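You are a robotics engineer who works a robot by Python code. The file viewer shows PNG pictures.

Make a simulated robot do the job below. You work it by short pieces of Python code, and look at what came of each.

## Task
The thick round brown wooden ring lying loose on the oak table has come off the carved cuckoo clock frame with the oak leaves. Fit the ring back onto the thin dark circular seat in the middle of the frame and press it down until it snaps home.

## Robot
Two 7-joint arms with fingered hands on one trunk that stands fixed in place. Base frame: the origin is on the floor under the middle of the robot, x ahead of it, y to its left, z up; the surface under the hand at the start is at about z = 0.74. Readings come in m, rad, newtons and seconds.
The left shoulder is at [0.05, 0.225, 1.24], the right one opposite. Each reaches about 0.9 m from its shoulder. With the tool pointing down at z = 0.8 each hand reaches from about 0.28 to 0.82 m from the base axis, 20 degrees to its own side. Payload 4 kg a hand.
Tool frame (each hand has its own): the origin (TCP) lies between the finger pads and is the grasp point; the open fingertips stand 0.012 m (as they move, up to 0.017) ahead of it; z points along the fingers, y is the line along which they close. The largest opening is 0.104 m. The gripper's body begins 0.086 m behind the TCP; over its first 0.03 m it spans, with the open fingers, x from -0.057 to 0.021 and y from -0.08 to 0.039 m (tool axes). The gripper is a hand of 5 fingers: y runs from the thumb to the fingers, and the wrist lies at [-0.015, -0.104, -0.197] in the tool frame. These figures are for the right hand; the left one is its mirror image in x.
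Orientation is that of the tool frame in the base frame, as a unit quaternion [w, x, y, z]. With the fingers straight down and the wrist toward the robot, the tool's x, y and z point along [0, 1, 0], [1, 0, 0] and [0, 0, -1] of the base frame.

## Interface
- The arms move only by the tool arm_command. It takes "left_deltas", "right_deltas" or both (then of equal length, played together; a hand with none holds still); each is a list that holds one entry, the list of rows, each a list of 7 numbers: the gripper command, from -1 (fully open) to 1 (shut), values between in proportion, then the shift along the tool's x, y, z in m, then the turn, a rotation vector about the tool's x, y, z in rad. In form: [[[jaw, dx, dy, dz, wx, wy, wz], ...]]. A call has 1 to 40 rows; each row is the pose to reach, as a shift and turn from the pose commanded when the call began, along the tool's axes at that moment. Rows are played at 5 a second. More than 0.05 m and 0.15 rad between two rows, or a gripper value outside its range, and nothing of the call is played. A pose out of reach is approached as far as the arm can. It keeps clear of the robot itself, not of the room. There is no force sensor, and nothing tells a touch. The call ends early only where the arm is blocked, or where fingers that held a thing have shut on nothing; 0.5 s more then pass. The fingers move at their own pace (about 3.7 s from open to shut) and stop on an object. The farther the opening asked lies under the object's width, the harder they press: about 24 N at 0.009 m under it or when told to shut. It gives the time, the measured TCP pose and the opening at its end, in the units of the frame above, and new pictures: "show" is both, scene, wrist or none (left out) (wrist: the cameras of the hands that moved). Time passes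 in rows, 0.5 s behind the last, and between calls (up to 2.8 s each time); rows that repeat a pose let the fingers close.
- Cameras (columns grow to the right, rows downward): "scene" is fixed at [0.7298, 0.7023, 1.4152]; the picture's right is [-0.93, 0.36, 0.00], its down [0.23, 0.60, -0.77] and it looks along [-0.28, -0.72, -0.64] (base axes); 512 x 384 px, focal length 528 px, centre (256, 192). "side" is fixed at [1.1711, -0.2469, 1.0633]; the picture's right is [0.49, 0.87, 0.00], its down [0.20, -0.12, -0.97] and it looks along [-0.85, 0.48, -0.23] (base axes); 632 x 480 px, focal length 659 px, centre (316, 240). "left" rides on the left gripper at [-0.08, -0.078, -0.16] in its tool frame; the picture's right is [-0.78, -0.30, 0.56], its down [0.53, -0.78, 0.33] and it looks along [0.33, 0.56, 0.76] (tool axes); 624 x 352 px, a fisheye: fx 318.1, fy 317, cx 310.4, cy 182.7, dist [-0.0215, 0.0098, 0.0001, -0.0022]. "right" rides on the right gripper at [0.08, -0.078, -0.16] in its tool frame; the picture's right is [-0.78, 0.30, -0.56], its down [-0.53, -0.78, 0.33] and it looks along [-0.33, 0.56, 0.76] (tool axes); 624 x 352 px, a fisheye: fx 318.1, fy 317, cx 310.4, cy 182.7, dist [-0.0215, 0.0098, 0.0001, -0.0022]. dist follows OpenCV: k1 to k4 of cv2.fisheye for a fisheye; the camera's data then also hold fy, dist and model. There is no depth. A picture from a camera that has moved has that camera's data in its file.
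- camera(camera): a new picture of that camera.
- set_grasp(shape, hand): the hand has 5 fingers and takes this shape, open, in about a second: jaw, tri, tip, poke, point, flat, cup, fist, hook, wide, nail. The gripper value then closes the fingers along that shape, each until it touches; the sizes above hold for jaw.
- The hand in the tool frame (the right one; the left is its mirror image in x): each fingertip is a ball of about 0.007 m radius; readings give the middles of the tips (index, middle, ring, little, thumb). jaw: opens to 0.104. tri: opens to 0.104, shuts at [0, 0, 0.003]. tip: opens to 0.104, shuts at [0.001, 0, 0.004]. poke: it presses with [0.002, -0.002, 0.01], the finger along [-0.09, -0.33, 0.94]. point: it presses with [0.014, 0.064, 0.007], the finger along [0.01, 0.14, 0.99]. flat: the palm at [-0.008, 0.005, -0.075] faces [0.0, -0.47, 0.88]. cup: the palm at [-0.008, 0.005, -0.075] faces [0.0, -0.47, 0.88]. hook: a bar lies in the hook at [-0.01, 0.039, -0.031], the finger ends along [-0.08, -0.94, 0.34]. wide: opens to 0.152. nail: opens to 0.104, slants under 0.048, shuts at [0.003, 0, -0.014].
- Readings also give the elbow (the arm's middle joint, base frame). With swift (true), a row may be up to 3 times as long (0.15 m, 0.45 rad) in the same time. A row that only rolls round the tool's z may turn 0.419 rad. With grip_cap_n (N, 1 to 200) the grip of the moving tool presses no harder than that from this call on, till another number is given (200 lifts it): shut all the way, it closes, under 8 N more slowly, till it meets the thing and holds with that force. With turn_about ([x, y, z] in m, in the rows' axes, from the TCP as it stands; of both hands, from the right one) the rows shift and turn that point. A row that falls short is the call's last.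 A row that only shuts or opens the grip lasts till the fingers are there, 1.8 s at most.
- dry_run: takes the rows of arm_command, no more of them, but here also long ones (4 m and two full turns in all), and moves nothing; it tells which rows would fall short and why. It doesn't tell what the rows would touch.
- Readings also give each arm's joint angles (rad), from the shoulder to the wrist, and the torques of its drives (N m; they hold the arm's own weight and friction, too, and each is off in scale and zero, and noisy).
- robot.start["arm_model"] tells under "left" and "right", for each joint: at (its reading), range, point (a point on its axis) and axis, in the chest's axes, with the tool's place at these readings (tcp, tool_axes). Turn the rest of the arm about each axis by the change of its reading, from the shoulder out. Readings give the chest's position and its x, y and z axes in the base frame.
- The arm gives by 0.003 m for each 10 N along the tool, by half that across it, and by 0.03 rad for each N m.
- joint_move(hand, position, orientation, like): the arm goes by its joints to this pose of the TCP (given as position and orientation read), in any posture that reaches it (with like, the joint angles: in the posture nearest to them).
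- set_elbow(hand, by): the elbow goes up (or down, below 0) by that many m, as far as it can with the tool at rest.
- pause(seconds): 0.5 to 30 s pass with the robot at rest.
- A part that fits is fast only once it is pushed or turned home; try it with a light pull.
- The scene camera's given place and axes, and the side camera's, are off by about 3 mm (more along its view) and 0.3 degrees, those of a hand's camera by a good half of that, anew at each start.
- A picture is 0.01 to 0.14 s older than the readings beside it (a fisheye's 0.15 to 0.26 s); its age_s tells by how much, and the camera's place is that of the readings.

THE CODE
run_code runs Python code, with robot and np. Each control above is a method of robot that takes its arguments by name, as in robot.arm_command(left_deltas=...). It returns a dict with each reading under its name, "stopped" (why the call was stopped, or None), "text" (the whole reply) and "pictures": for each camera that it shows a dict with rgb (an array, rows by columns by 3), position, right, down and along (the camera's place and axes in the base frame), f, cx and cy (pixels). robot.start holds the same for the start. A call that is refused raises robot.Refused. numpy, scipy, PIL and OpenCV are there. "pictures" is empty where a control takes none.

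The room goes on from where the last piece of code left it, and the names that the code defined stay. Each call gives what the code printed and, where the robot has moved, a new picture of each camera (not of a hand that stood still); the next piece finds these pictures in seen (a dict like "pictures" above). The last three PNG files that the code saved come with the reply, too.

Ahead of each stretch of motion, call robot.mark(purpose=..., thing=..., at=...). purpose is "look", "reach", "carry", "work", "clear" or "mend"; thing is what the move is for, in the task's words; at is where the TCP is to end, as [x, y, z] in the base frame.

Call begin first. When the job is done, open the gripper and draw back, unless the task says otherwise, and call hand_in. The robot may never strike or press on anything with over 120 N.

Request:
begin()

```text
The code runs in /workdir/runs/start0.
clock: 0.0
left_position: [0.4516, 0.4288, 0.9371]
left_orientation: [0.0, 0.579, 0.815, 0.0]
left_width: 0.1035
left_shape: jaw
left_fingertips: [[-0.0061, 0.0587, 0.0022], [0.0101, 0.0593, 0.0044], [0.0283, 0.0598, -0.0002], [0.0433, 0.0566, -0.0189], [0.0004, -0.0589, 0.0024]]
left_joint angles: [-0.065, 0.812, 0.204, 2.128, 0.565, -1.48, 0.565]
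left_joint torques: [9.24, 9.37, 7.19, 5.34, -0.25, 0.78, -0.14]
left_elbow: [0.054, 0.4878, 1.0018]
right_position: [0.5096, 0.0005, 1.0157]
right_orientation: [0.0, 0.58, 0.815, 0.0]
right_width: 0.1037
right_shape: jaw
right_fingertips: [[0.0054, 0.058, 0.0028], [-0.0108, 0.0588, 0.0033], [-0.0281, 0.059, -0.0003], [-0.0431, 0.057, -0.0192], [0.0002, -0.0596, 0.0018]]
right_joint angles: [0.888, 0.293, -0.885, 1.981, 0.525, -1.731, 0.754]
right_joint torques: [18.09, -1.31, 8.09, 4.88, -0.76, 0.47, -0.11]
right_elbow: [0.321, -0.3103, 1.0381]
chest position: [0.0, -0.0007, 1.24]
chest axes: [[1.0, 0.0, 0.0], [0.0, 1.0, 0.0], [0.0, 0.0, 1.0]]
at 0 s; pictures: scene, right, left, side
```

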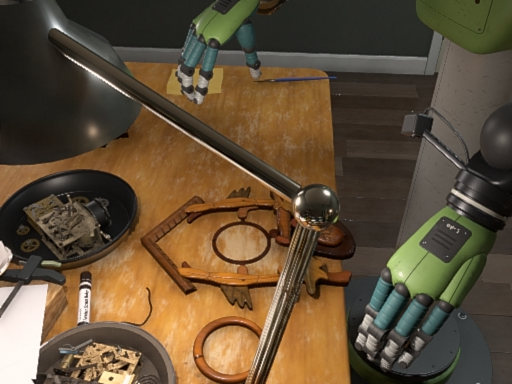

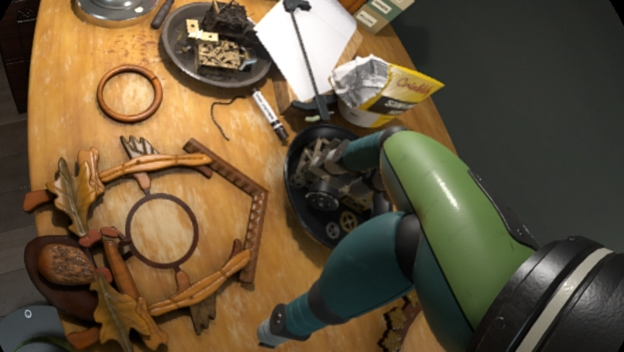

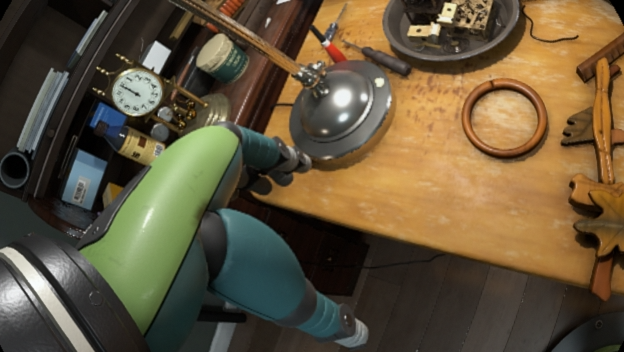

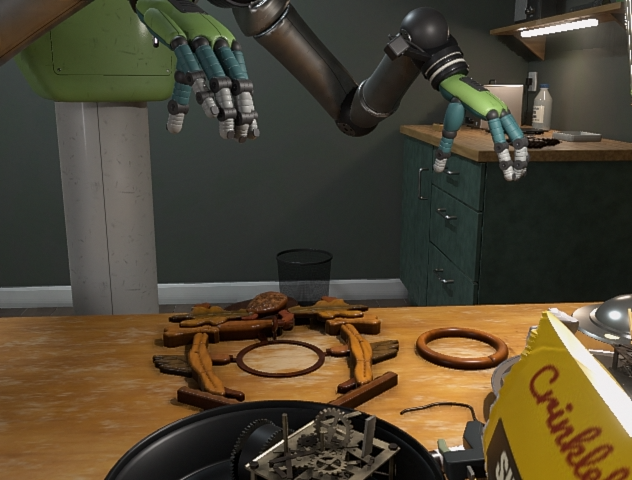

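```python
import cv2, os
from PIL import Image
S=robot.start
print(S.keys())
for k,p in S['pictures'].items():
    print(k,{a:(b if a!='rgb' else b.shape) for a,b in p.items()})
    Image.fromarray(p['rgb']).resize((p['rgb'].shape[1]*2,p['rgb'].shape[0]*2),Image.LANCZOS).save(f'{k}0.png')
print(S['arm_model'])
print(os.getcwd(), os.listdir('.'))
```

```text
dict_keys(['stopped', 'text', 'clock', 'left_position', 'left_orientation', 'left_width', 'left_shape', 'left_fingertips', 'left_joint angles', 'left_joint torques', 'left_elbow', 'right_position', 'right_orientation', 'right_width', 'right_shape', 'right_fingertips', 'right_joint angles', 'right_joint torques', 'right_elbow', 'chest position', 'chest axes', 'pictures', 'arm_model'])
scene {'position': array([0.7298, 0.7023, 1.4152]), 'right': array([-0.9331,  0.3595,  0.    ]), 'down': array([ 0.2309,  0.5995, -0.7664]), 'along': array([-0.2755, -0.7151, -0.6424]), 'f': 527.5, 'cx': 256.0, 'cy': 192.0, 'age_s': 0.104, 'rgb': (384, 512, 3)}
right {'position': array([0.4099, 0.0489, 1.1764]), 'right': array([ 0.5347, -0.6364,  0.5559]), 'down': array([-0.5585, -0.7598, -0.3327]), 'along': array([ 0.6341, -0.1326, -0.7617]), 'f': 318.1, 'cx': 310.4, 'cy': 182.7, 'fy': 317.0, 'dist': array([-0.0215,  0.0098,  0.0001, -0.0022]), 'model': 'fisheye', 'age_s': 0.186, 'rgb': (352, 624, 3)}
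left {'position': array([0.4053, 0.3265, 1.096 ]), 'right': array([-0.0245, -0.8314, -0.5551]), 'down': array([-0.9093,  0.2494, -0.3333]), 'along': array([ 0.4155,  0.4966, -0.762 ]), 'f': 318.1, 'cx': 310.4, 'cy': 182.7, 'fy': 317.0, 'dist': array([-0.0215,  0.0098,  0.0001, -0.0022]), 'model': 'fisheye', 'age_s': 0.223, 'rgb': (352, 624, 3)}
side {'position': array([ 1.1711, -0.2469,  1.0633]), 'right': array([0.4928, 0.8701, 0.    ]), 'down': array([ 0.203 , -0.115 , -0.9724]), 'along': array([-0.8461,  0.4792, -0.2333]), 'f': 659.4, 'cx': 316.0, 'cy': 240.0, 'age_s': 0.068, 'rgb': (480, 632, 3)}
{'left': {'at': [-0.0651, 0.81228, 0.2049, 2.12756, 0.56461, -1.48021, 0.56496], 'range': [[-1.15192, 2.96706], [-0.40143, 2.56563], [-2.56563, 2.56563], [0.03491, 2.51327], [-2.86234, 2.86234], [-2.00713, 2.00713], [-3.00197, 3.00197]], 'point': [[0.05, 0.155, 0.0], [0.05, 0.225, 0.0], [0.0453, 0.3012, -0.0721], [0.0541, 0.4818, -0.2386], [0.1547, 0.4677, -0.2036], [0.348, 0.4083, -0.1062], [0.3792, 0.4192, -0.1502]], 'axis': [[0.0, -1.0, 0.0], [0.9979, 0.0, -0.065], [0.0447, -0.7258, 0.6864], [0.1568, -0.6735, -0.7224], [-0.8613, 0.2647, -0.4337], [-0.1262, -0.9383, -0.322], [-0.5681, -0.1978, 0.7988]], 'slides': [False, False, False, False, False, False, False], 'tcp': [0.4515, 0.4284, -0.3035], 'tool_axes': [[-0.3288, 0.9444, -0.0001], [0.9444, 0.3288, -0.0003], [-0.0003, -0.0002, -1.0]]}, 'right': {'at': [0.88837, 0.29339, -0.88558, 1.98025, 0.52552, -1.73206, 0.75363], 'range': [[-1.15192, 2.96706], [-0.40143, 2.56563], [-2.56563, 2.56563], [0.03491, 2.51327], [-2.86234, 2.86234], [-2.00713, 2.00713], [-3.00197, 3.00197]], 'point': [[0.05, -0.155, 0.0], [0.05, -0.225, 0.0], [0.128, -0.2554, -0.0634], [0.3215, -0.3114, -0.2043], [0.3639, -0.2268, -0.1533], [0.4155, -0.0484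, -0.0274], [0.4467, -0.0376, -0.0713]], 'axis': [[0.0, -1.0, 0.0], [-0.6307, 0.0, -0.776], [0.7429, -0.2892, -0.6037], [0.3463, -0.6058, 0.7163], [0.2298, 0.7951, 0.5613], [0.7558, -0.5091, 0.4117], [0.5683, 0.1977, -0.7987]], 'slides': [False, False, False, False, False, False, False], 'tcp': [0.5092, 0.0001, -0.2246], 'tool_axes': [[-0.3286, 0.9445, 0.0], [0.9445, 0.3286, -0.0002], [-0.0002, 0.0, -1.0]]}}
/workdir/runs/start0 ['now.json', '.link', 'left0.png', '.new', '.mark', 'side0.png', '.shown', 'right0.png', 'scene0.png', 'printed.txt', 'pics']
at 0 s; pictures: right0.png, left0.png, side0.png
```

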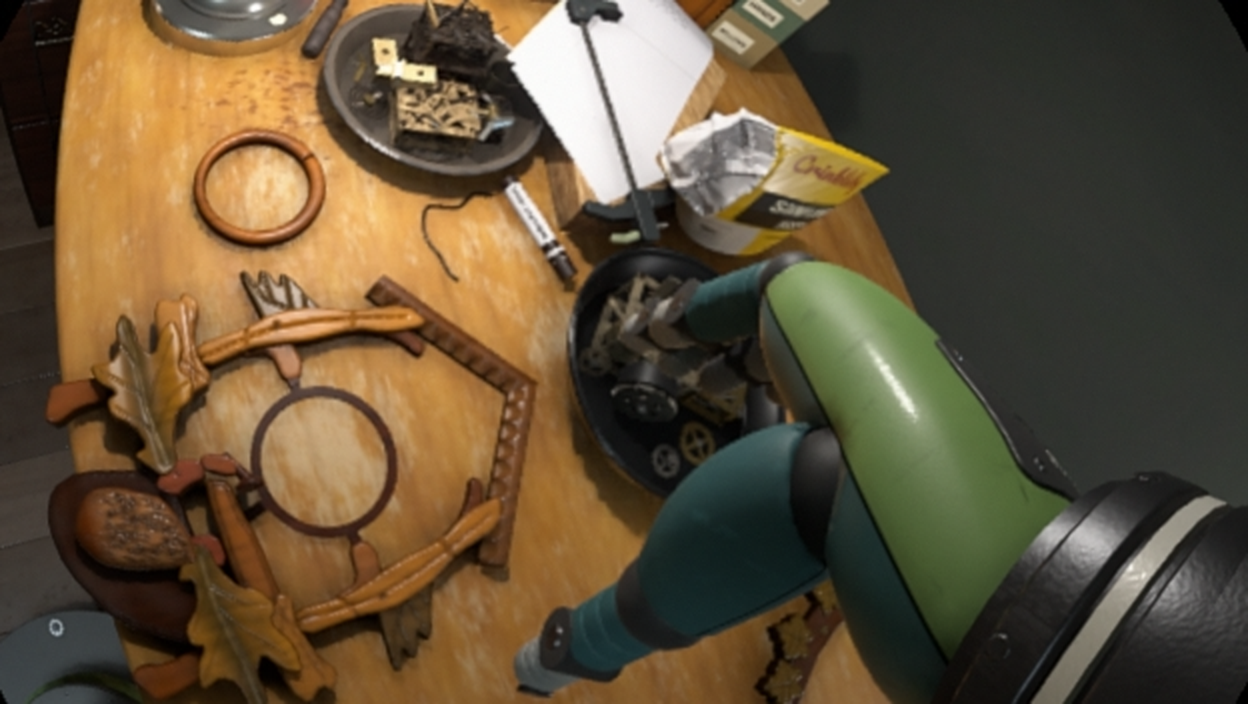

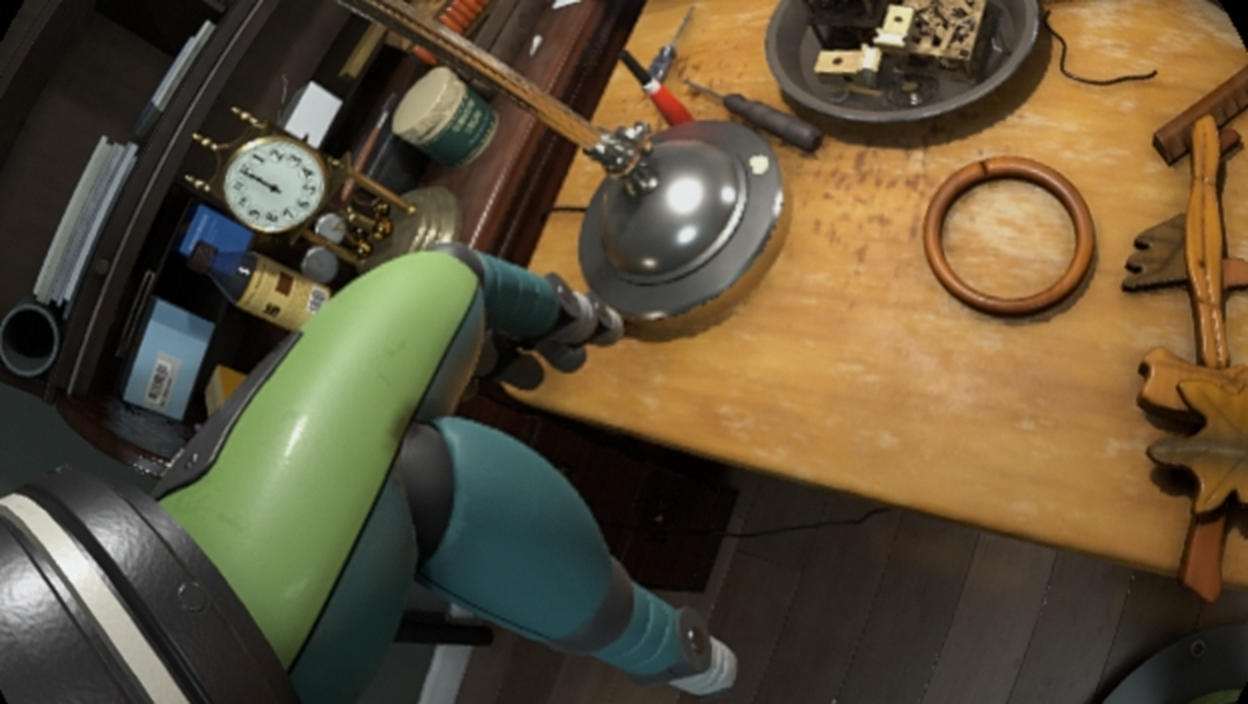

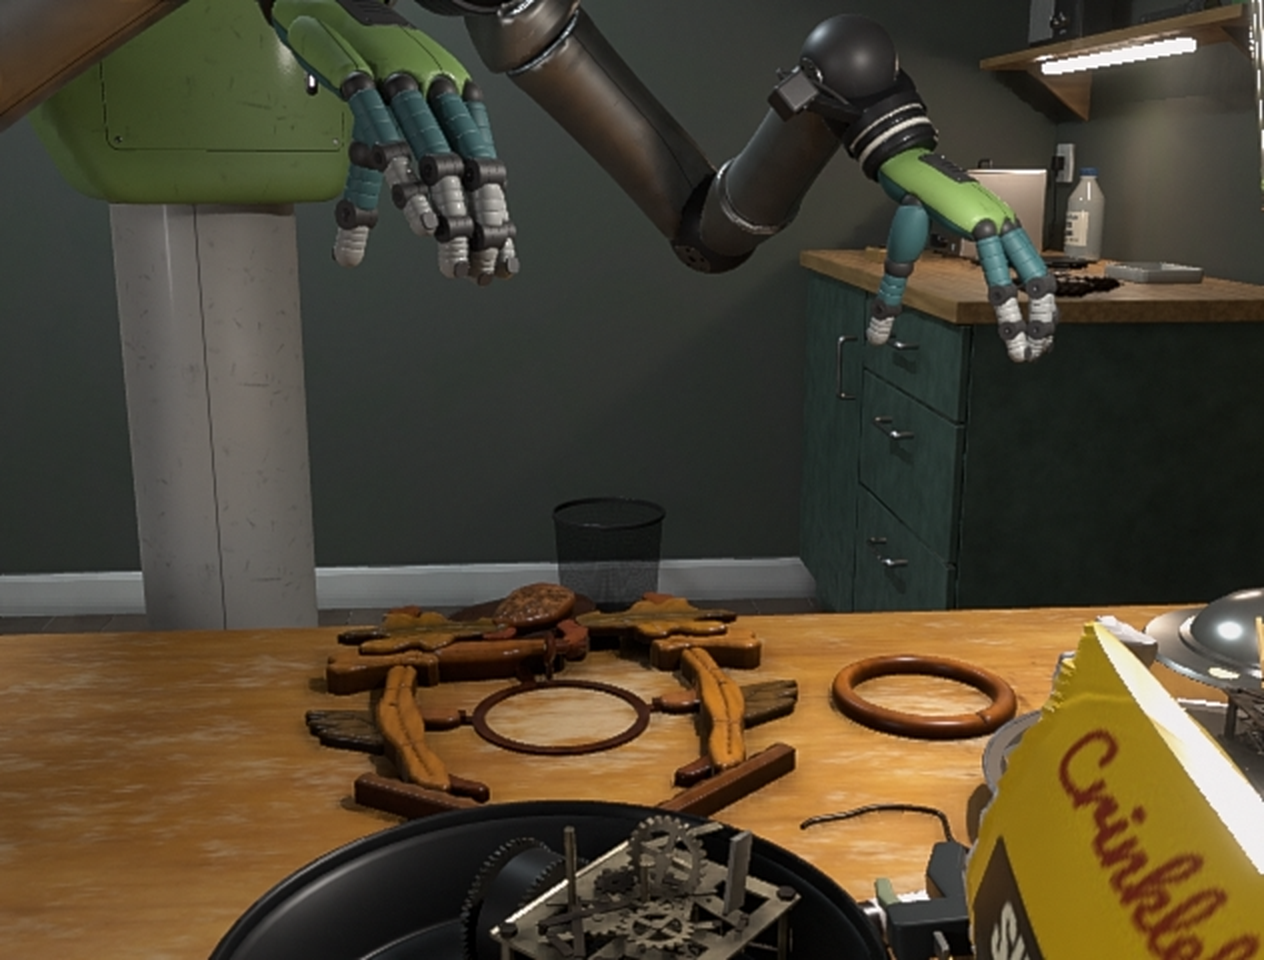

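```python
from scipy.spatial.transform import Rotation as Rot
from scipy.optimize import least_squares
def ray(p,u,v):
    fy=p.get('fy',p['f'])
    x=(u-p['cx'])/p['f']; y=(v-p['cy'])/fy
    if p.get('model')=='fisheye':
        td=np.hypot(x,y); k=p['dist']; t=td
        for _ in range(20): t=td/(1+k[0]*t**2+k[1]*t**4+k[2]*t**6+k[3]*t**8)
        d=np.array([x/td*np.sin(t),y/td*np.sin(t),np.cos(t)])
    else: d=np.array([x,y,1.]); d/=np.linalg.norm(d)
    return d[0]*p['right']+d[1]*p['down']+d[2]*p['along']
def proj(p,P):
    P=np.atleast_2d(P)-p['position']
    X=P@p['right'];Y=P@p['down'];Z=P@p['along']
    fy=p.get('fy',p['f'])
    if p.get('model')=='fisheye':
        r=np.hypot(X,Y); t=np.arctan2(r,Z);k=p['dist']
        td=t*(1+k[0]*t**2+k[1]*t**4+k[2]*t**6+k[3]*t**8)
        return np.c_[p['cx']+p['f']*td*X/r,p['cy']+fy*td*Y/r]
    return np.c_[p['cx']+p['f']*X/Z,p['cy']+fy*Y/Z]
def onz(p,u,v,z):
    d=ray(p,u,v); return p['position']+d*(z-p['position'][2])/d[2]
def tri(obs):
    A=np.zeros((3,3));b=np.zeros(3)
    for p,u,v in obs:
        d=ray(p,u,v);M=np.eye(3)-np.outer(d,d);A+=M;b+=M@p['position']
    X=np.linalg.solve(A,b)
    return X,[np.round(proj(p,X)[0]-[u,v],1) for p,u,v in obs]
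def crop(p,x0,y0,x1,y1,s,name,pts=None):
    im=np.array(Image.fromarray(p['rgb'][y0:y1,x0:x1]).resize(((x1-x0)*s,(y1-y0)*s),Image.BICUBIC))
    if pts is not None:
        for P,c in pts:
            for u,v in proj(p,P): cv2.circle(im,(int(round((u+.5-x0)*s-.5)),int(round((v+.5-y0)*s-.5))),1,c,-1)
    if name: Image.fromarray(im).save(name)
    return im
P0=S['pictures']
print(tri([(P0['right'],130,93.5),(P0['left'],505,117),(P0['side'],462,348),(P0['scene'],231,350)]))
print(tri([(P0['right'],162,231),(P0['side'],280.5,358),(P0['scene'],242,243)]))
crop(P0['side'],140,280,540,420,3,'a.png');crop(P0['scene'],130,170,370,384,5,'b.png');crop(P0['right'],10,50,290,350,4,'c.png')
```

```text
(array([0.60532264, 0.27637176, 0.74704041]), [array([ 0.2, -0.4]), array([-2. ,  0.7]), array([-1.1,  0.8]), array([-0.4, -1.4])])
(array([0.51526885, 0.07575772, 0.74321143]), [array([-0.5, -0.6]), array([-0.2,  0.6]), array([-0.1, -0.5])])
at 0 s; pictures: a.png, b.png, c.png
```

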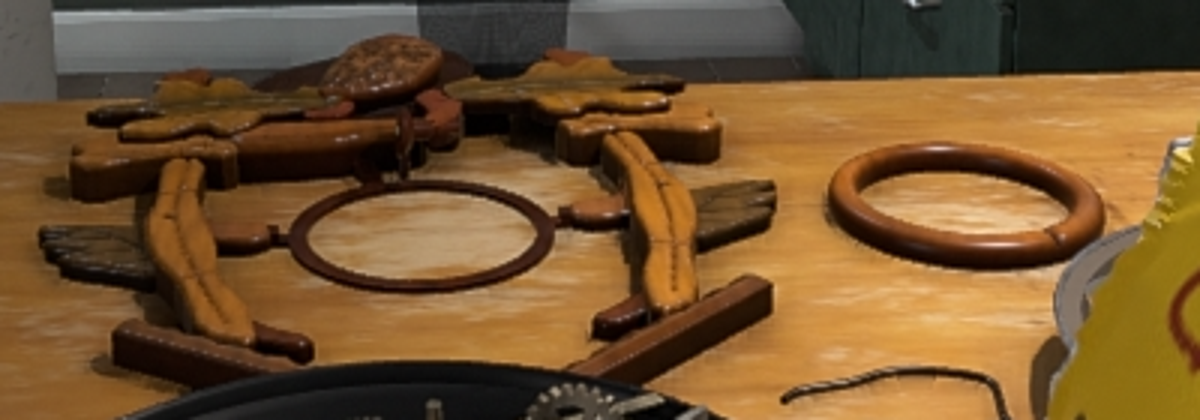

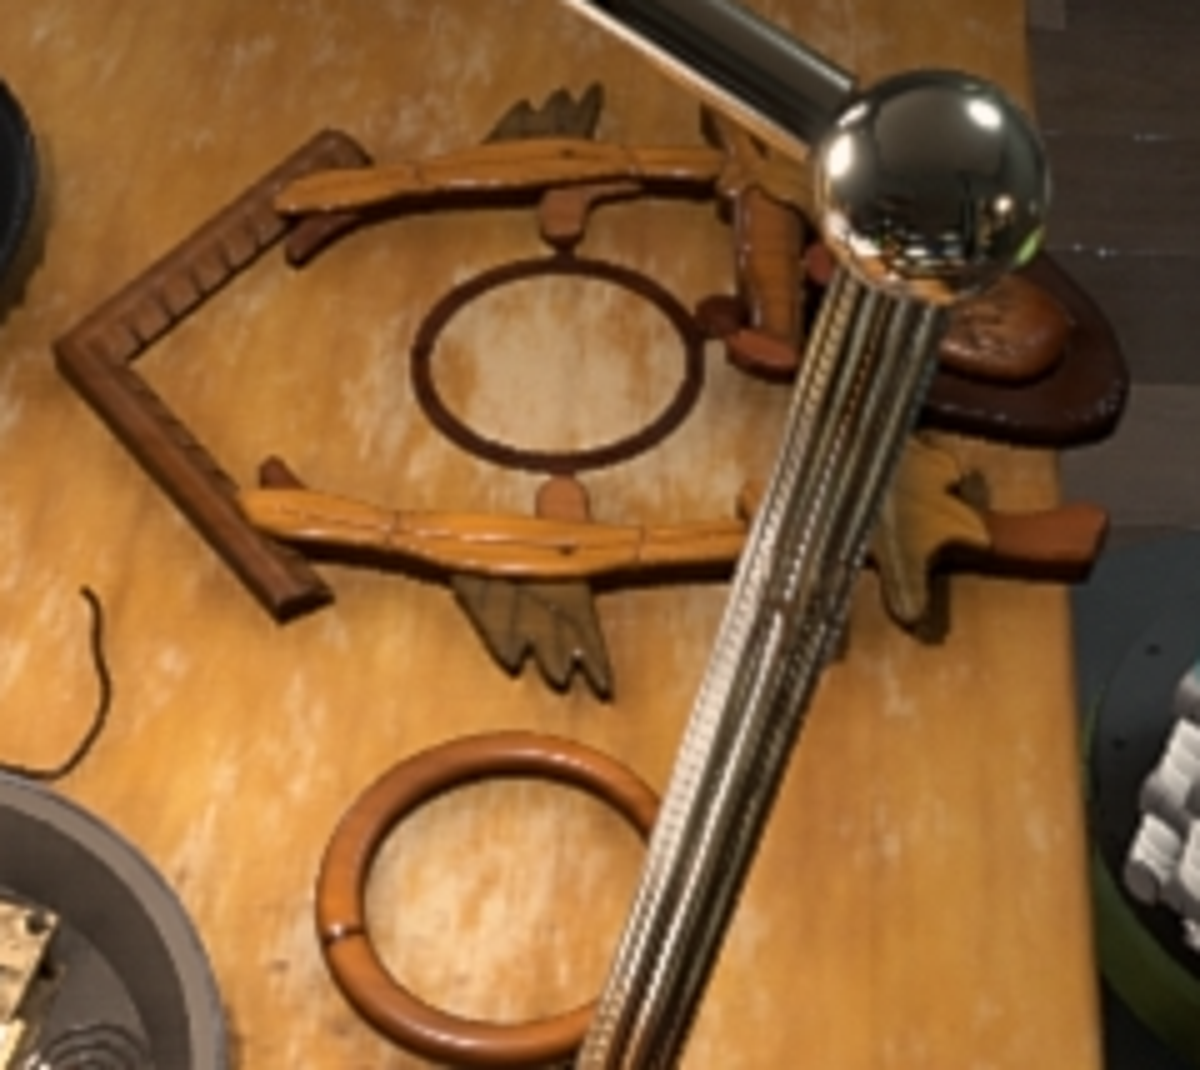

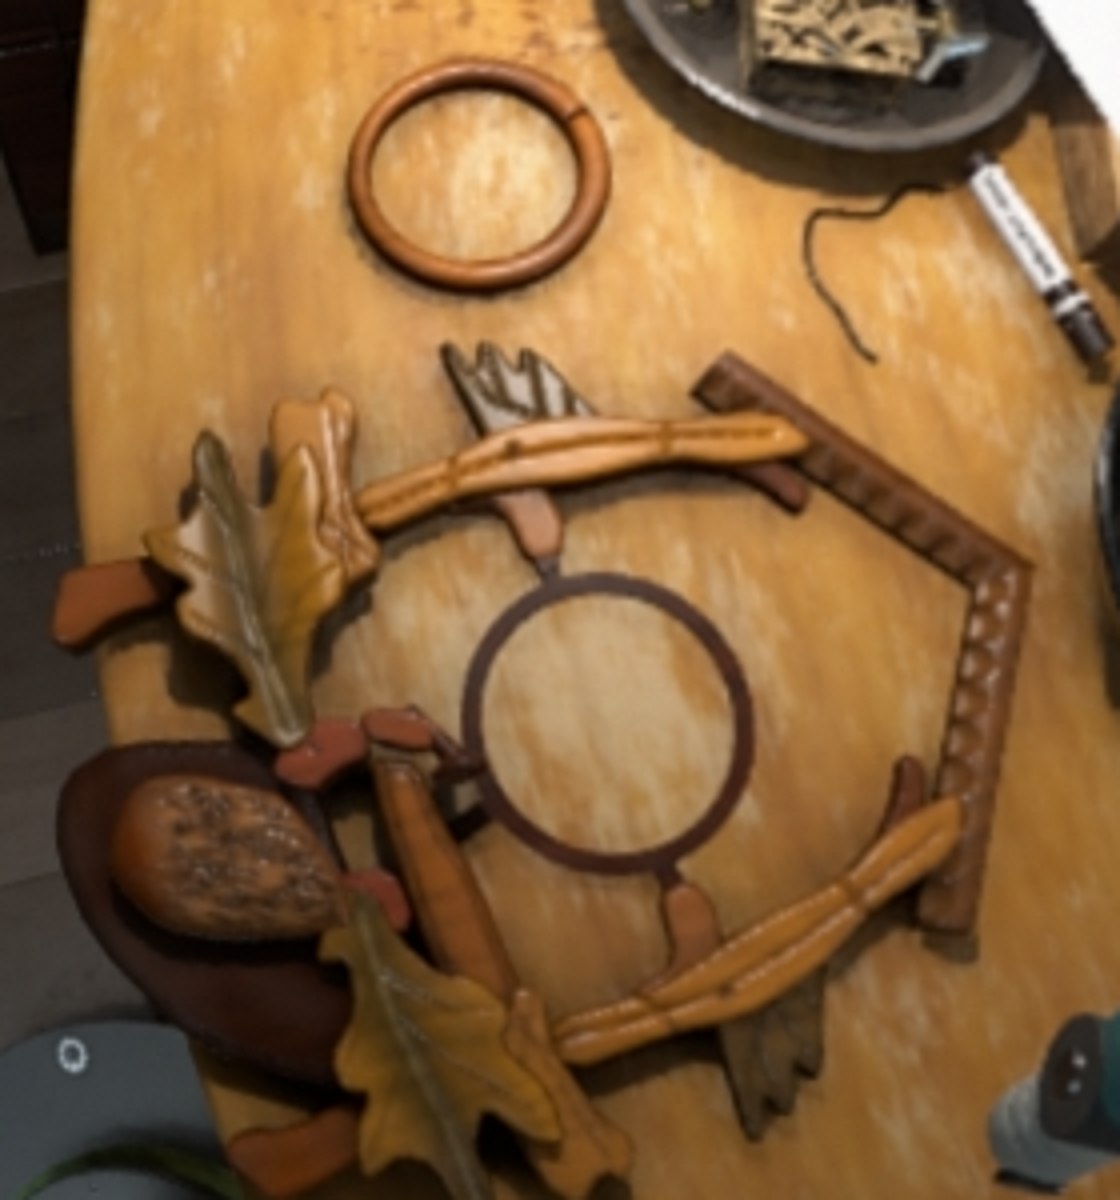

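```python
from scipy.ndimage import map_coordinates, gaussian_filter
def circ(c,r,n=90):
    a=np.linspace(0,2*np.pi,n,endpoint=False)
    return np.c_[c[0]+r*np.cos(a),c[1]+r*np.sin(a),np.full(n,c[2])]
def ortho(p,c,z,half=0.09,res=0.0003):
    n=int(2*half/res)
    g=(np.arange(n)-n/2+.5)*res
    X,Y=np.meshgrid(c[0]+g,c[1]-g)  # x right, y up
    uv=proj(p,np.c_[X.ravel(),Y.ravel(),np.full(X.size,z)])
    im=cv2.remap(p['rgb'],uv[:,0].reshape(n,n).astype('f4'),uv[:,1].reshape(n,n).astype('f4'),cv2.INTER_CUBIC)
    return im
def ogrid(im,res=0.0003,rs=(),step=0.01):
    im=im.copy();n=im.shape[0];c=n//2
    for r in rs: cv2.circle(im,(c,c),int(round(r/res)),(0,255,255),1)
    for k in range(-int(n*res/2/step),int(n*res/2/step)+1):
        o=int(round(k*step/res))
        cv2.line(im,(c+o,c-3),(c+o,c+3),(0,0,255),1);cv2.line(im,(c-3,c+o),(c+3,c+o),(0,0,255),1)
    return im
RC=np.array([0.6053,0.2764,0.747]);SC=np.array([0.5153,0.0758,0.7432])
ims=[ogrid(ortho(P0[k],RC,RC[2]),rs=(0.043,0.057)) for k in ['scene','side','left','right']]
Image.fromarray(np.vstack([np.hstack(ims[:2]),np.hstack(ims[2:])])).save('a.png')
ims=[ogrid(ortho(P0[k],SC,SC[2]),rs=(0.046,0.054)) for k in ['scene','side','left','right']]
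Image.fromarray(np.vstack([np.hstack(ims[:2]),np.hstack(ims[2:])])).save('b.png')
Image.fromarray(P0['scene']['rgb']).resize((1280,960),Image.LANCZOS).save('c.png')
```

```text
at 0 s; pictures: a.png, b.png, c.png
```

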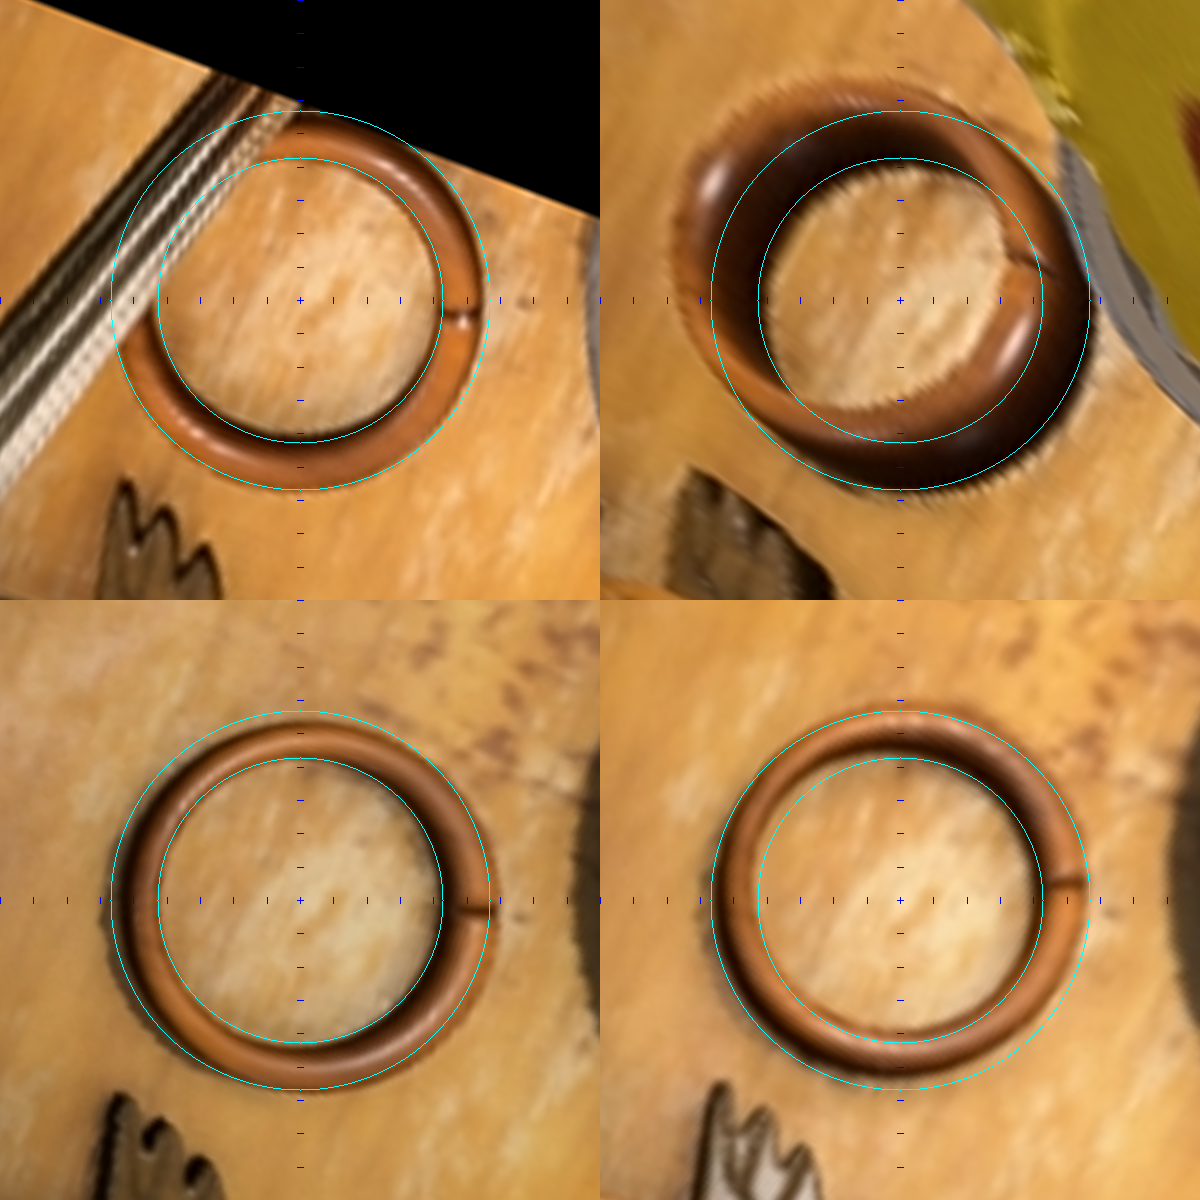

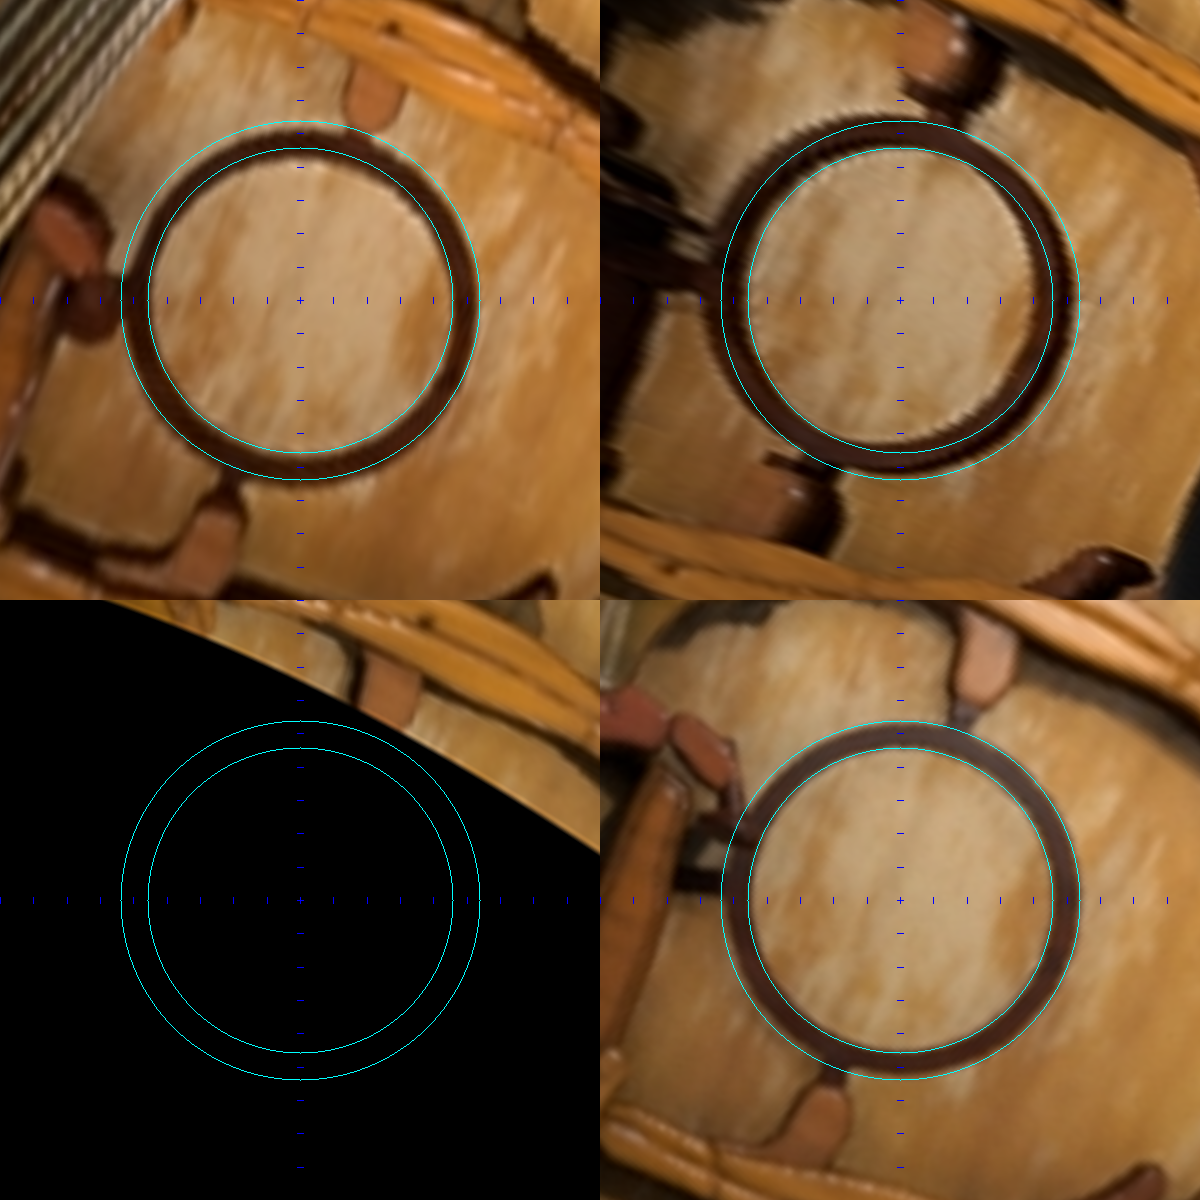

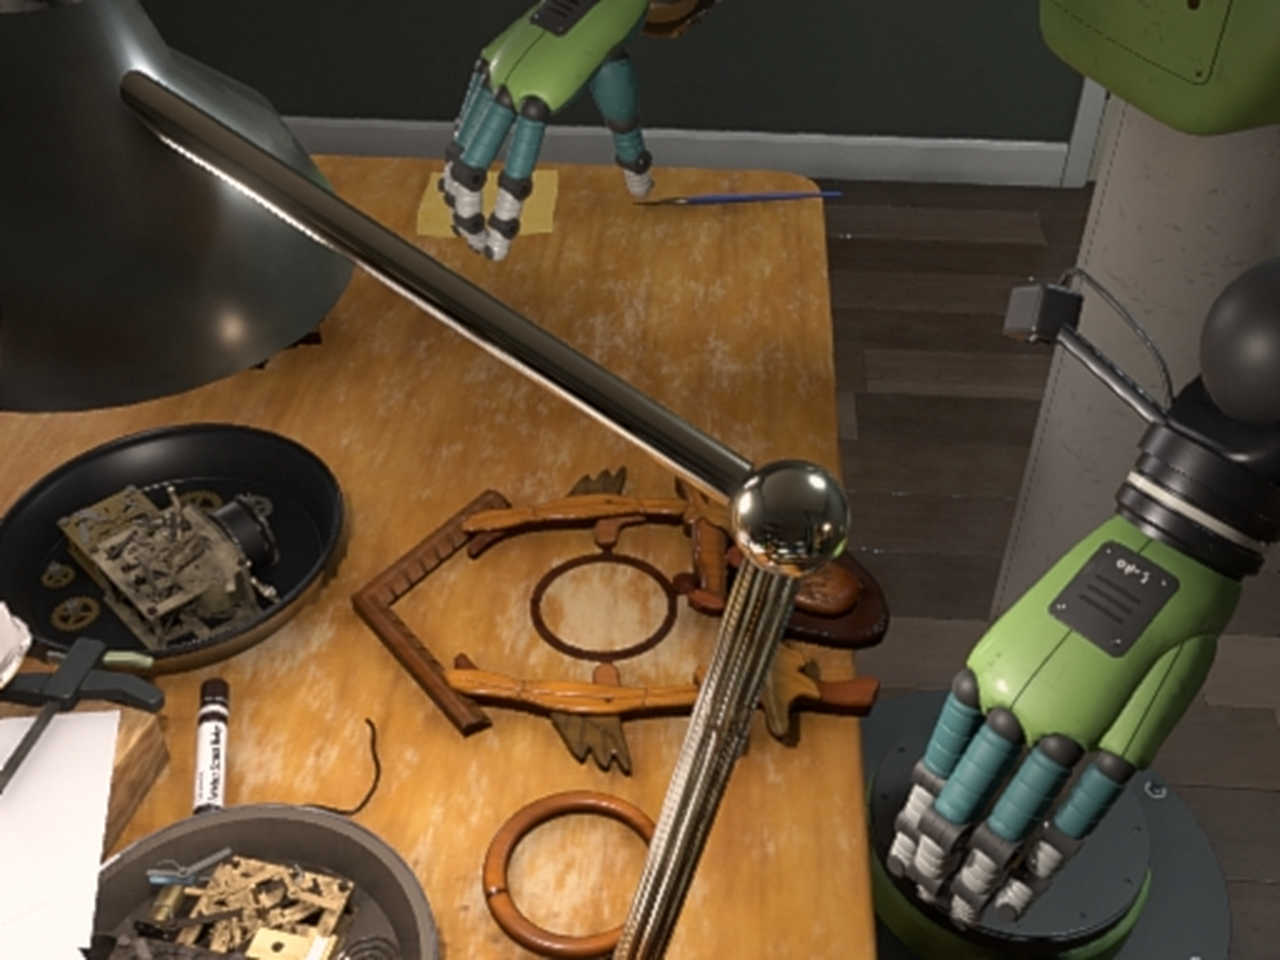

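```python
L=P0['left'];Sn=P0['scene'];Sd=P0['side'];R_=P0['right']
print('base',onz(L,341,112,0.75),onz(R_,115,0,0.75))
def plane(p,a,b):
    n=np.cross(ray(p,*a),ray(p,*b));n/=np.linalg.norm(n);return n,n@p['position']
n1,d1=plane(L,(298,70),(180,0))
for uv in [(257,380),(316,207)]:
    d=ray(Sn,*uv);t=(d1-n1@Sn['position'])/(n1@d);X=Sn['position']+t*d;print(uv,t,X,proj(Sd,X),proj(L,X))
n2,d2=plane(Sn,(257,380),(308,230))
for uv in [(298,70),(180,0),(318,88)]:
    d=ray(L,*uv);t=(d2-n2@L['position'])/(n2@d);X=L['position']+t*d;print(uv,t,X,proj(Sd,X))
for uv in [(316,207),(54,36),(141,105),(20,164),(90,145)]:
    d=ray(Sn,*uv);print(uv,[np.round(Sn['position']+t*d,3) for t in (0.25,0.3,0.35,0.4,0.5,0.6)])
```

```text
base [0.69506536 0.49379241 0.75      ] [0.68622853 0.48705698 0.75      ]
(257, 380) 0.44443340717232577 [0.64817509 0.49266297 1.03191727] [[632.34489692 108.2400927 ]] [[187.15186593   3.83432274]]
(316, 207) 0.30279686626485847 [0.61700299 0.50466725 1.21545254] [[632.52156221 -48.25448512]] [[  7.79209101 -75.27569557]]
(298, 70) 0.38027730609809224 [0.674242   0.48234148 0.87695077] [[631.91861436 237.14700554]]
(180, 0) 0.2988048907158166 [0.64684187 0.49319087 1.03984319] [[632.36696058 101.56809011]]
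(318, 88) 0.4406617093907024 [0.69808081 0.49450352 0.81277102] [[649.76364438 290.49502775]]
(316, 207) [array([0.637, 0.539, 1.25 ]), array([0.618, 0.506, 1.217]), array([0.599, 0.474, 1.184]), array([0.581, 0.441, 1.151]), array([0.544, 0.376, 1.085]), array([0.506, 0.311, 1.019])]
(54, 36) [array([0.733, 0.47 , 1.322]), array([0.733, 0.424, 1.303]), array([0.734, 0.378, 1.284]), array([0.735, 0.331, 1.266]), array([0.736, 0.239, 1.228]), array([0.737, 0.146, 1.191])]
(141, 105) [array([0.703, 0.487, 1.291]), array([0.698, 0.444, 1.266]), array([0.693, 0.401, 1.241]), array([0.687, 0.358, 1.216]), array([0.677, 0.272, 1.166]), array([0.666, 0.186, 1.117])]
(20, 164) [array([0.759, 0.495, 1.278]), array([0.765, 0.454, 1.251]), array([0.771, 0.413, 1.223]), array([0.777, 0.371, 1.196]), array([0.789, 0.288, 1.141]), array([0.801, 0.206, 1.086])]
(90, 145) [array([0.729, 0.493, 1.279]), array([0.729, 0.451, 1.251]), array([0.729, 0.409, 1.224]), array([0.729, 0.367, 1.197]), array([0.729, 0.283, 1.142]), array([0.728, 0.2  , 1.088])]
at 0 s; pictures: none, as the robot has not moved
```

```python
obs={'left':[(383,22),(392,44),(415,57),(440,60),(470,55),(500,37),(518,12)],
     'right':[(160,35),(168,58),(190,77),(220,86),(245,85),(265,72),(172,11)],
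     'scene':[(45,346),(70,330),(105,321),(135,326),(160,345),(174,372)]}
def res(x):
    r=[]
    for k,l in obs.items():
        for u,v in l:
            X=onz(P0[k],u,v,x[2]); r.append(np.hypot(*(X[:2]-x[:2]))-x[3])
    return r
f=least_squares(res,[0.79,0.29,0.77,0.1]);print('pan',f.x,np.round(f.fun,4));PAN=f.x
c=np.array([0.58,0.19]);rs=0.0006
ims=[]
for k in ['right','scene']:
    im=ortho(P0[k],c,0.75,half=0.2,res=rs).copy();n=im.shape[0]
    px=lambda X:(int(n/2+(X[0]-c[0])/rs),int(n/2-(X[1]-c[1])/rs))
    cv2.circle(im,px(PAN),int(PAN[3]/rs),(255,0,0),1)
    for C,yaw,o in [(RC,-60,0.072),(SC,-60,0.068)]:
        a=np.radians(yaw);y=np.array([np.cos(a),np.sin(a)]);x=np.array([-y[1],y[0]])
        for tx,ty in [(-0.006,o),(0.011,o),(0.028,o),(0.043,o),(0,-o)]:
            cv2.circle(im,px(C[:2]+tx*x+ty*y),int(0.008/rs),(0,255,255),1)
    ims.append(im)
Image.fromarray(np.hstack(ims)).save('a.png')
# table height from flat features
print(tri([(L,578,37),(R_,228,139),(Sn,147,288),(Sd,401,413)]))
crop(L,400,0,624,200,5,'b.png');
```

```text
pan [0.79882935 0.28597039 0.77201226 0.1076828 ] [ 0.0002 -0.002  -0.0026 -0.0031 -0.0035 -0.0052  0.0019  0.0047  0.0057
  0.005   0.0014  0.0007 -0.0002  0.0031 -0.0016  0.0002  0.0011 -0.001
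 -0.0038 -0.0011]
(array([0.69449087, 0.11909624, 0.7455999 ]), [array([-2. ,  0.1]), array([0.8, 1.2]), array([ 0.2, -0.3]), array([-0.6, -1.2])])
at 0 s; pictures: a.png, b.png
```

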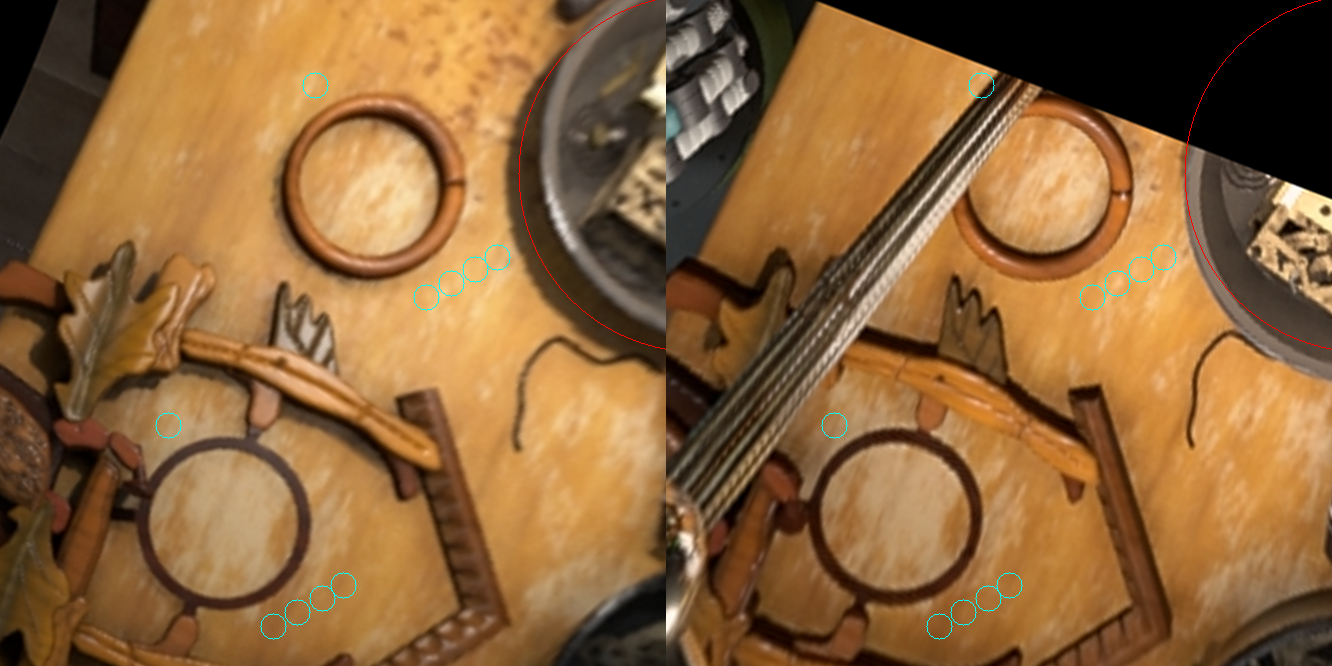

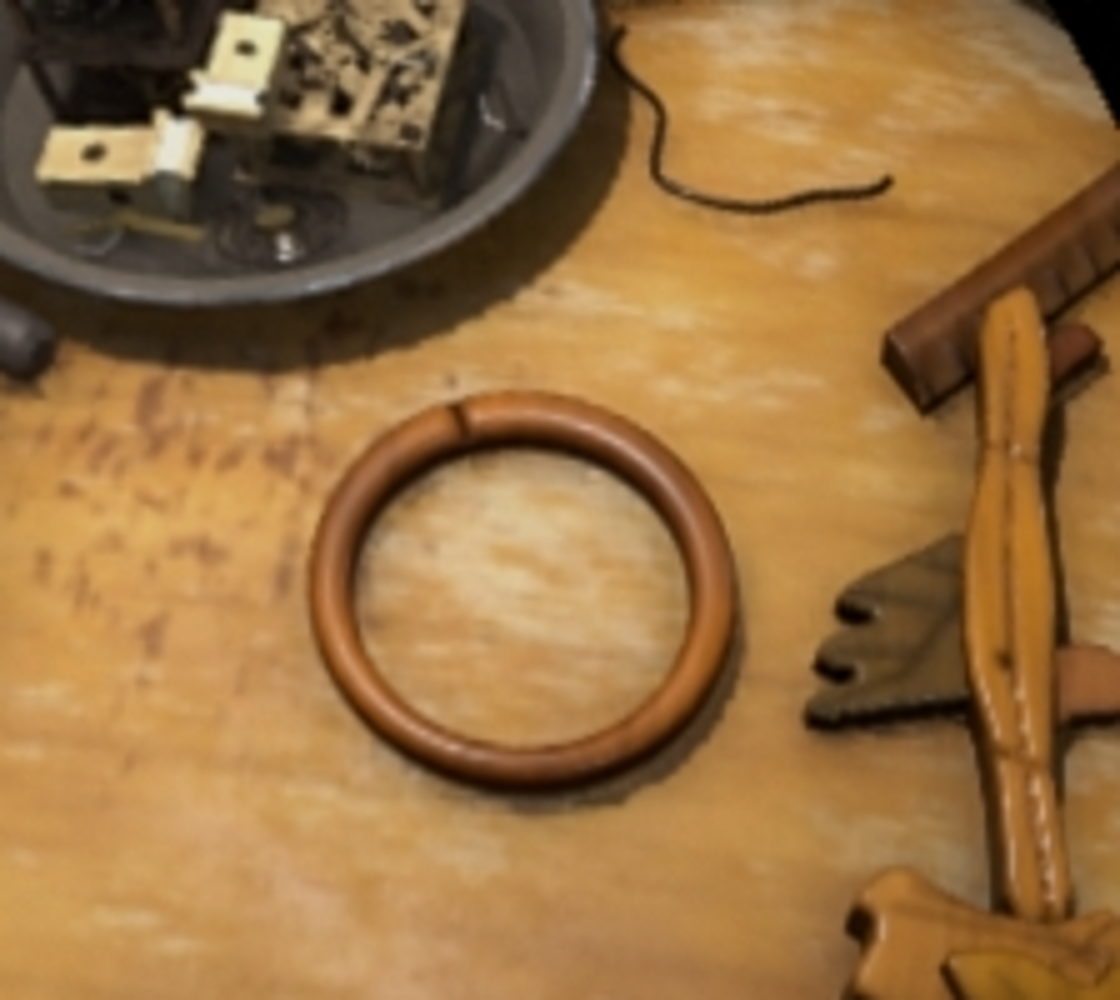

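```python
from scipy.spatial.transform import Slerp
def q2R(q): return Rot.from_quat([q[1],q[2],q[3],q[0]])
def down(yaw):
    a=np.radians(yaw);y=np.array([np.cos(a),np.sin(a),0]);z=np.array([0,0,-1.]);return Rot.from_matrix(np.c_[np.cross(y,z),y,z])
cmd={'left':[np.array(S['left_position']),q2R(S['left_orientation'])]}
def rows(poses,hand='left'):
    p0,R0=cmd[hand]
    return [[[float(j)]+[float(v) for v in R0.inv().apply(np.array(p)-p0)]+[float(v) for v in (R0.inv()*R).as_rotvec()] for j,p,R in poses]]
def seg(pa,Ra,pb,Rb,n,ja,jb=None,ease=True):
    jb=ja if jb is None else jb
    sl=Slerp([0,1],Rot.concatenate([Ra,Rb]));out=[]
    for i in range(1,n+1):
        t=i/n;s=t*t*(3-2*t) if ease else t
        out.append((ja+(jb-ja)*t,np.array(pa)+(np.array(pb)-pa)*s,sl(s)))
    return out
def go(poses,hand='left',**kw):
    r=robot.arm_command(**{hand+'_deltas':rows(poses,hand)},**kw)
    cmd[hand]=[np.array(poses[-1][1]),poses[-1][2]]
    print('stopped',r['stopped'],'cmd',np.round(cmd[hand][0],4))
    for k in r:
        if k.startswith(hand): print(k,r[k])
    return r
Rg=down(-60)
p0,R0=cmd['left']
path=seg(p0,R0,[0.604,0.276,0.80],Rg,16,-0.75)+[(-.75,[0.604,0.276,0.755],Rg),(-.75,[0.604,0.276,0.80],Rg),(-.75,[0.515,0.076,0.80],Rg),(-.75,[0.515,0.076,0.745],Rg)]
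d=robot.dry_run(left_deltas=rows(path));print(d['text'])
```

```text
every row is in reach
left fingertips at the last pose, as now bent (base frame): [[0.538, 0.022, 0.741], [0.554, 0.03, 0.74], [0.569, 0.038, 0.744], [0.58, 0.048, 0.763], [0.485, 0.127, 0.742]]
at 0 s; pictures: scene, side
```

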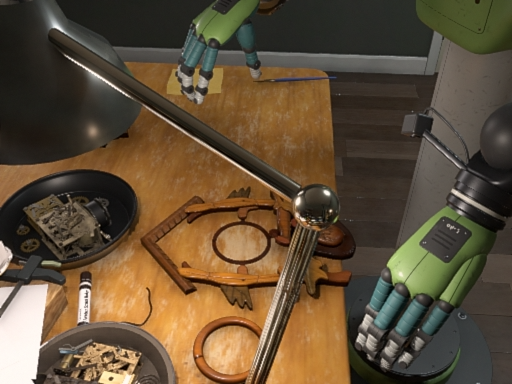

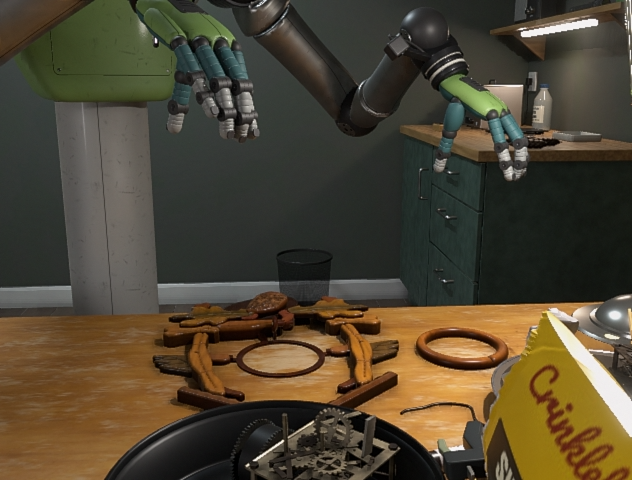

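```python
robot.mark(purpose='reach',thing='thick round brown wooden ring',at=[0.604,0.276,0.755])
r=robot.set_grasp(shape='wide',hand='left');print(r['left_width'],r['left_fingertips'])
r=go(seg(p0,R0,[0.604,0.276,0.795],Rg,16,-1,-0.75),show='both')
```

```text
0.1494 [[-0.0057, 0.0817, -0.0133], [0.0111, 0.0822, -0.0123], [0.028, 0.0787, -0.0129], [0.0454, 0.0748, -0.0338], [0.0001, -0.0826, -0.0147]]
stopped None cmd [0.604 0.276 0.795]
left_position [0.6031, 0.2755, 0.7952]
left_orientation [0.001, 0.966, 0.258, -0.001]
left_width 0.1327
left_shape wide
left_fingertips [[-0.007, 0.0745, -0.0073], [0.0112, 0.0737, -0.0056], [0.0271, 0.0751, -0.0087], [0.0436, 0.0706, -0.0297], [0.0002, -0.0744, -0.0072]]
left_joint angles [0.6, 0.553, -0.44, 1.161, 1.225, -1.22, -1.018]
left_joint torques [21.34, 5.86, 6.6, 7.08, 0.67, 0.57, -0.1]
left_elbow [0.2378, 0.4011, 0.9988]
left joints allow a turn about the tool's z of [1.047, -3.491]
at 5 s; pictures: scene, left, side
```

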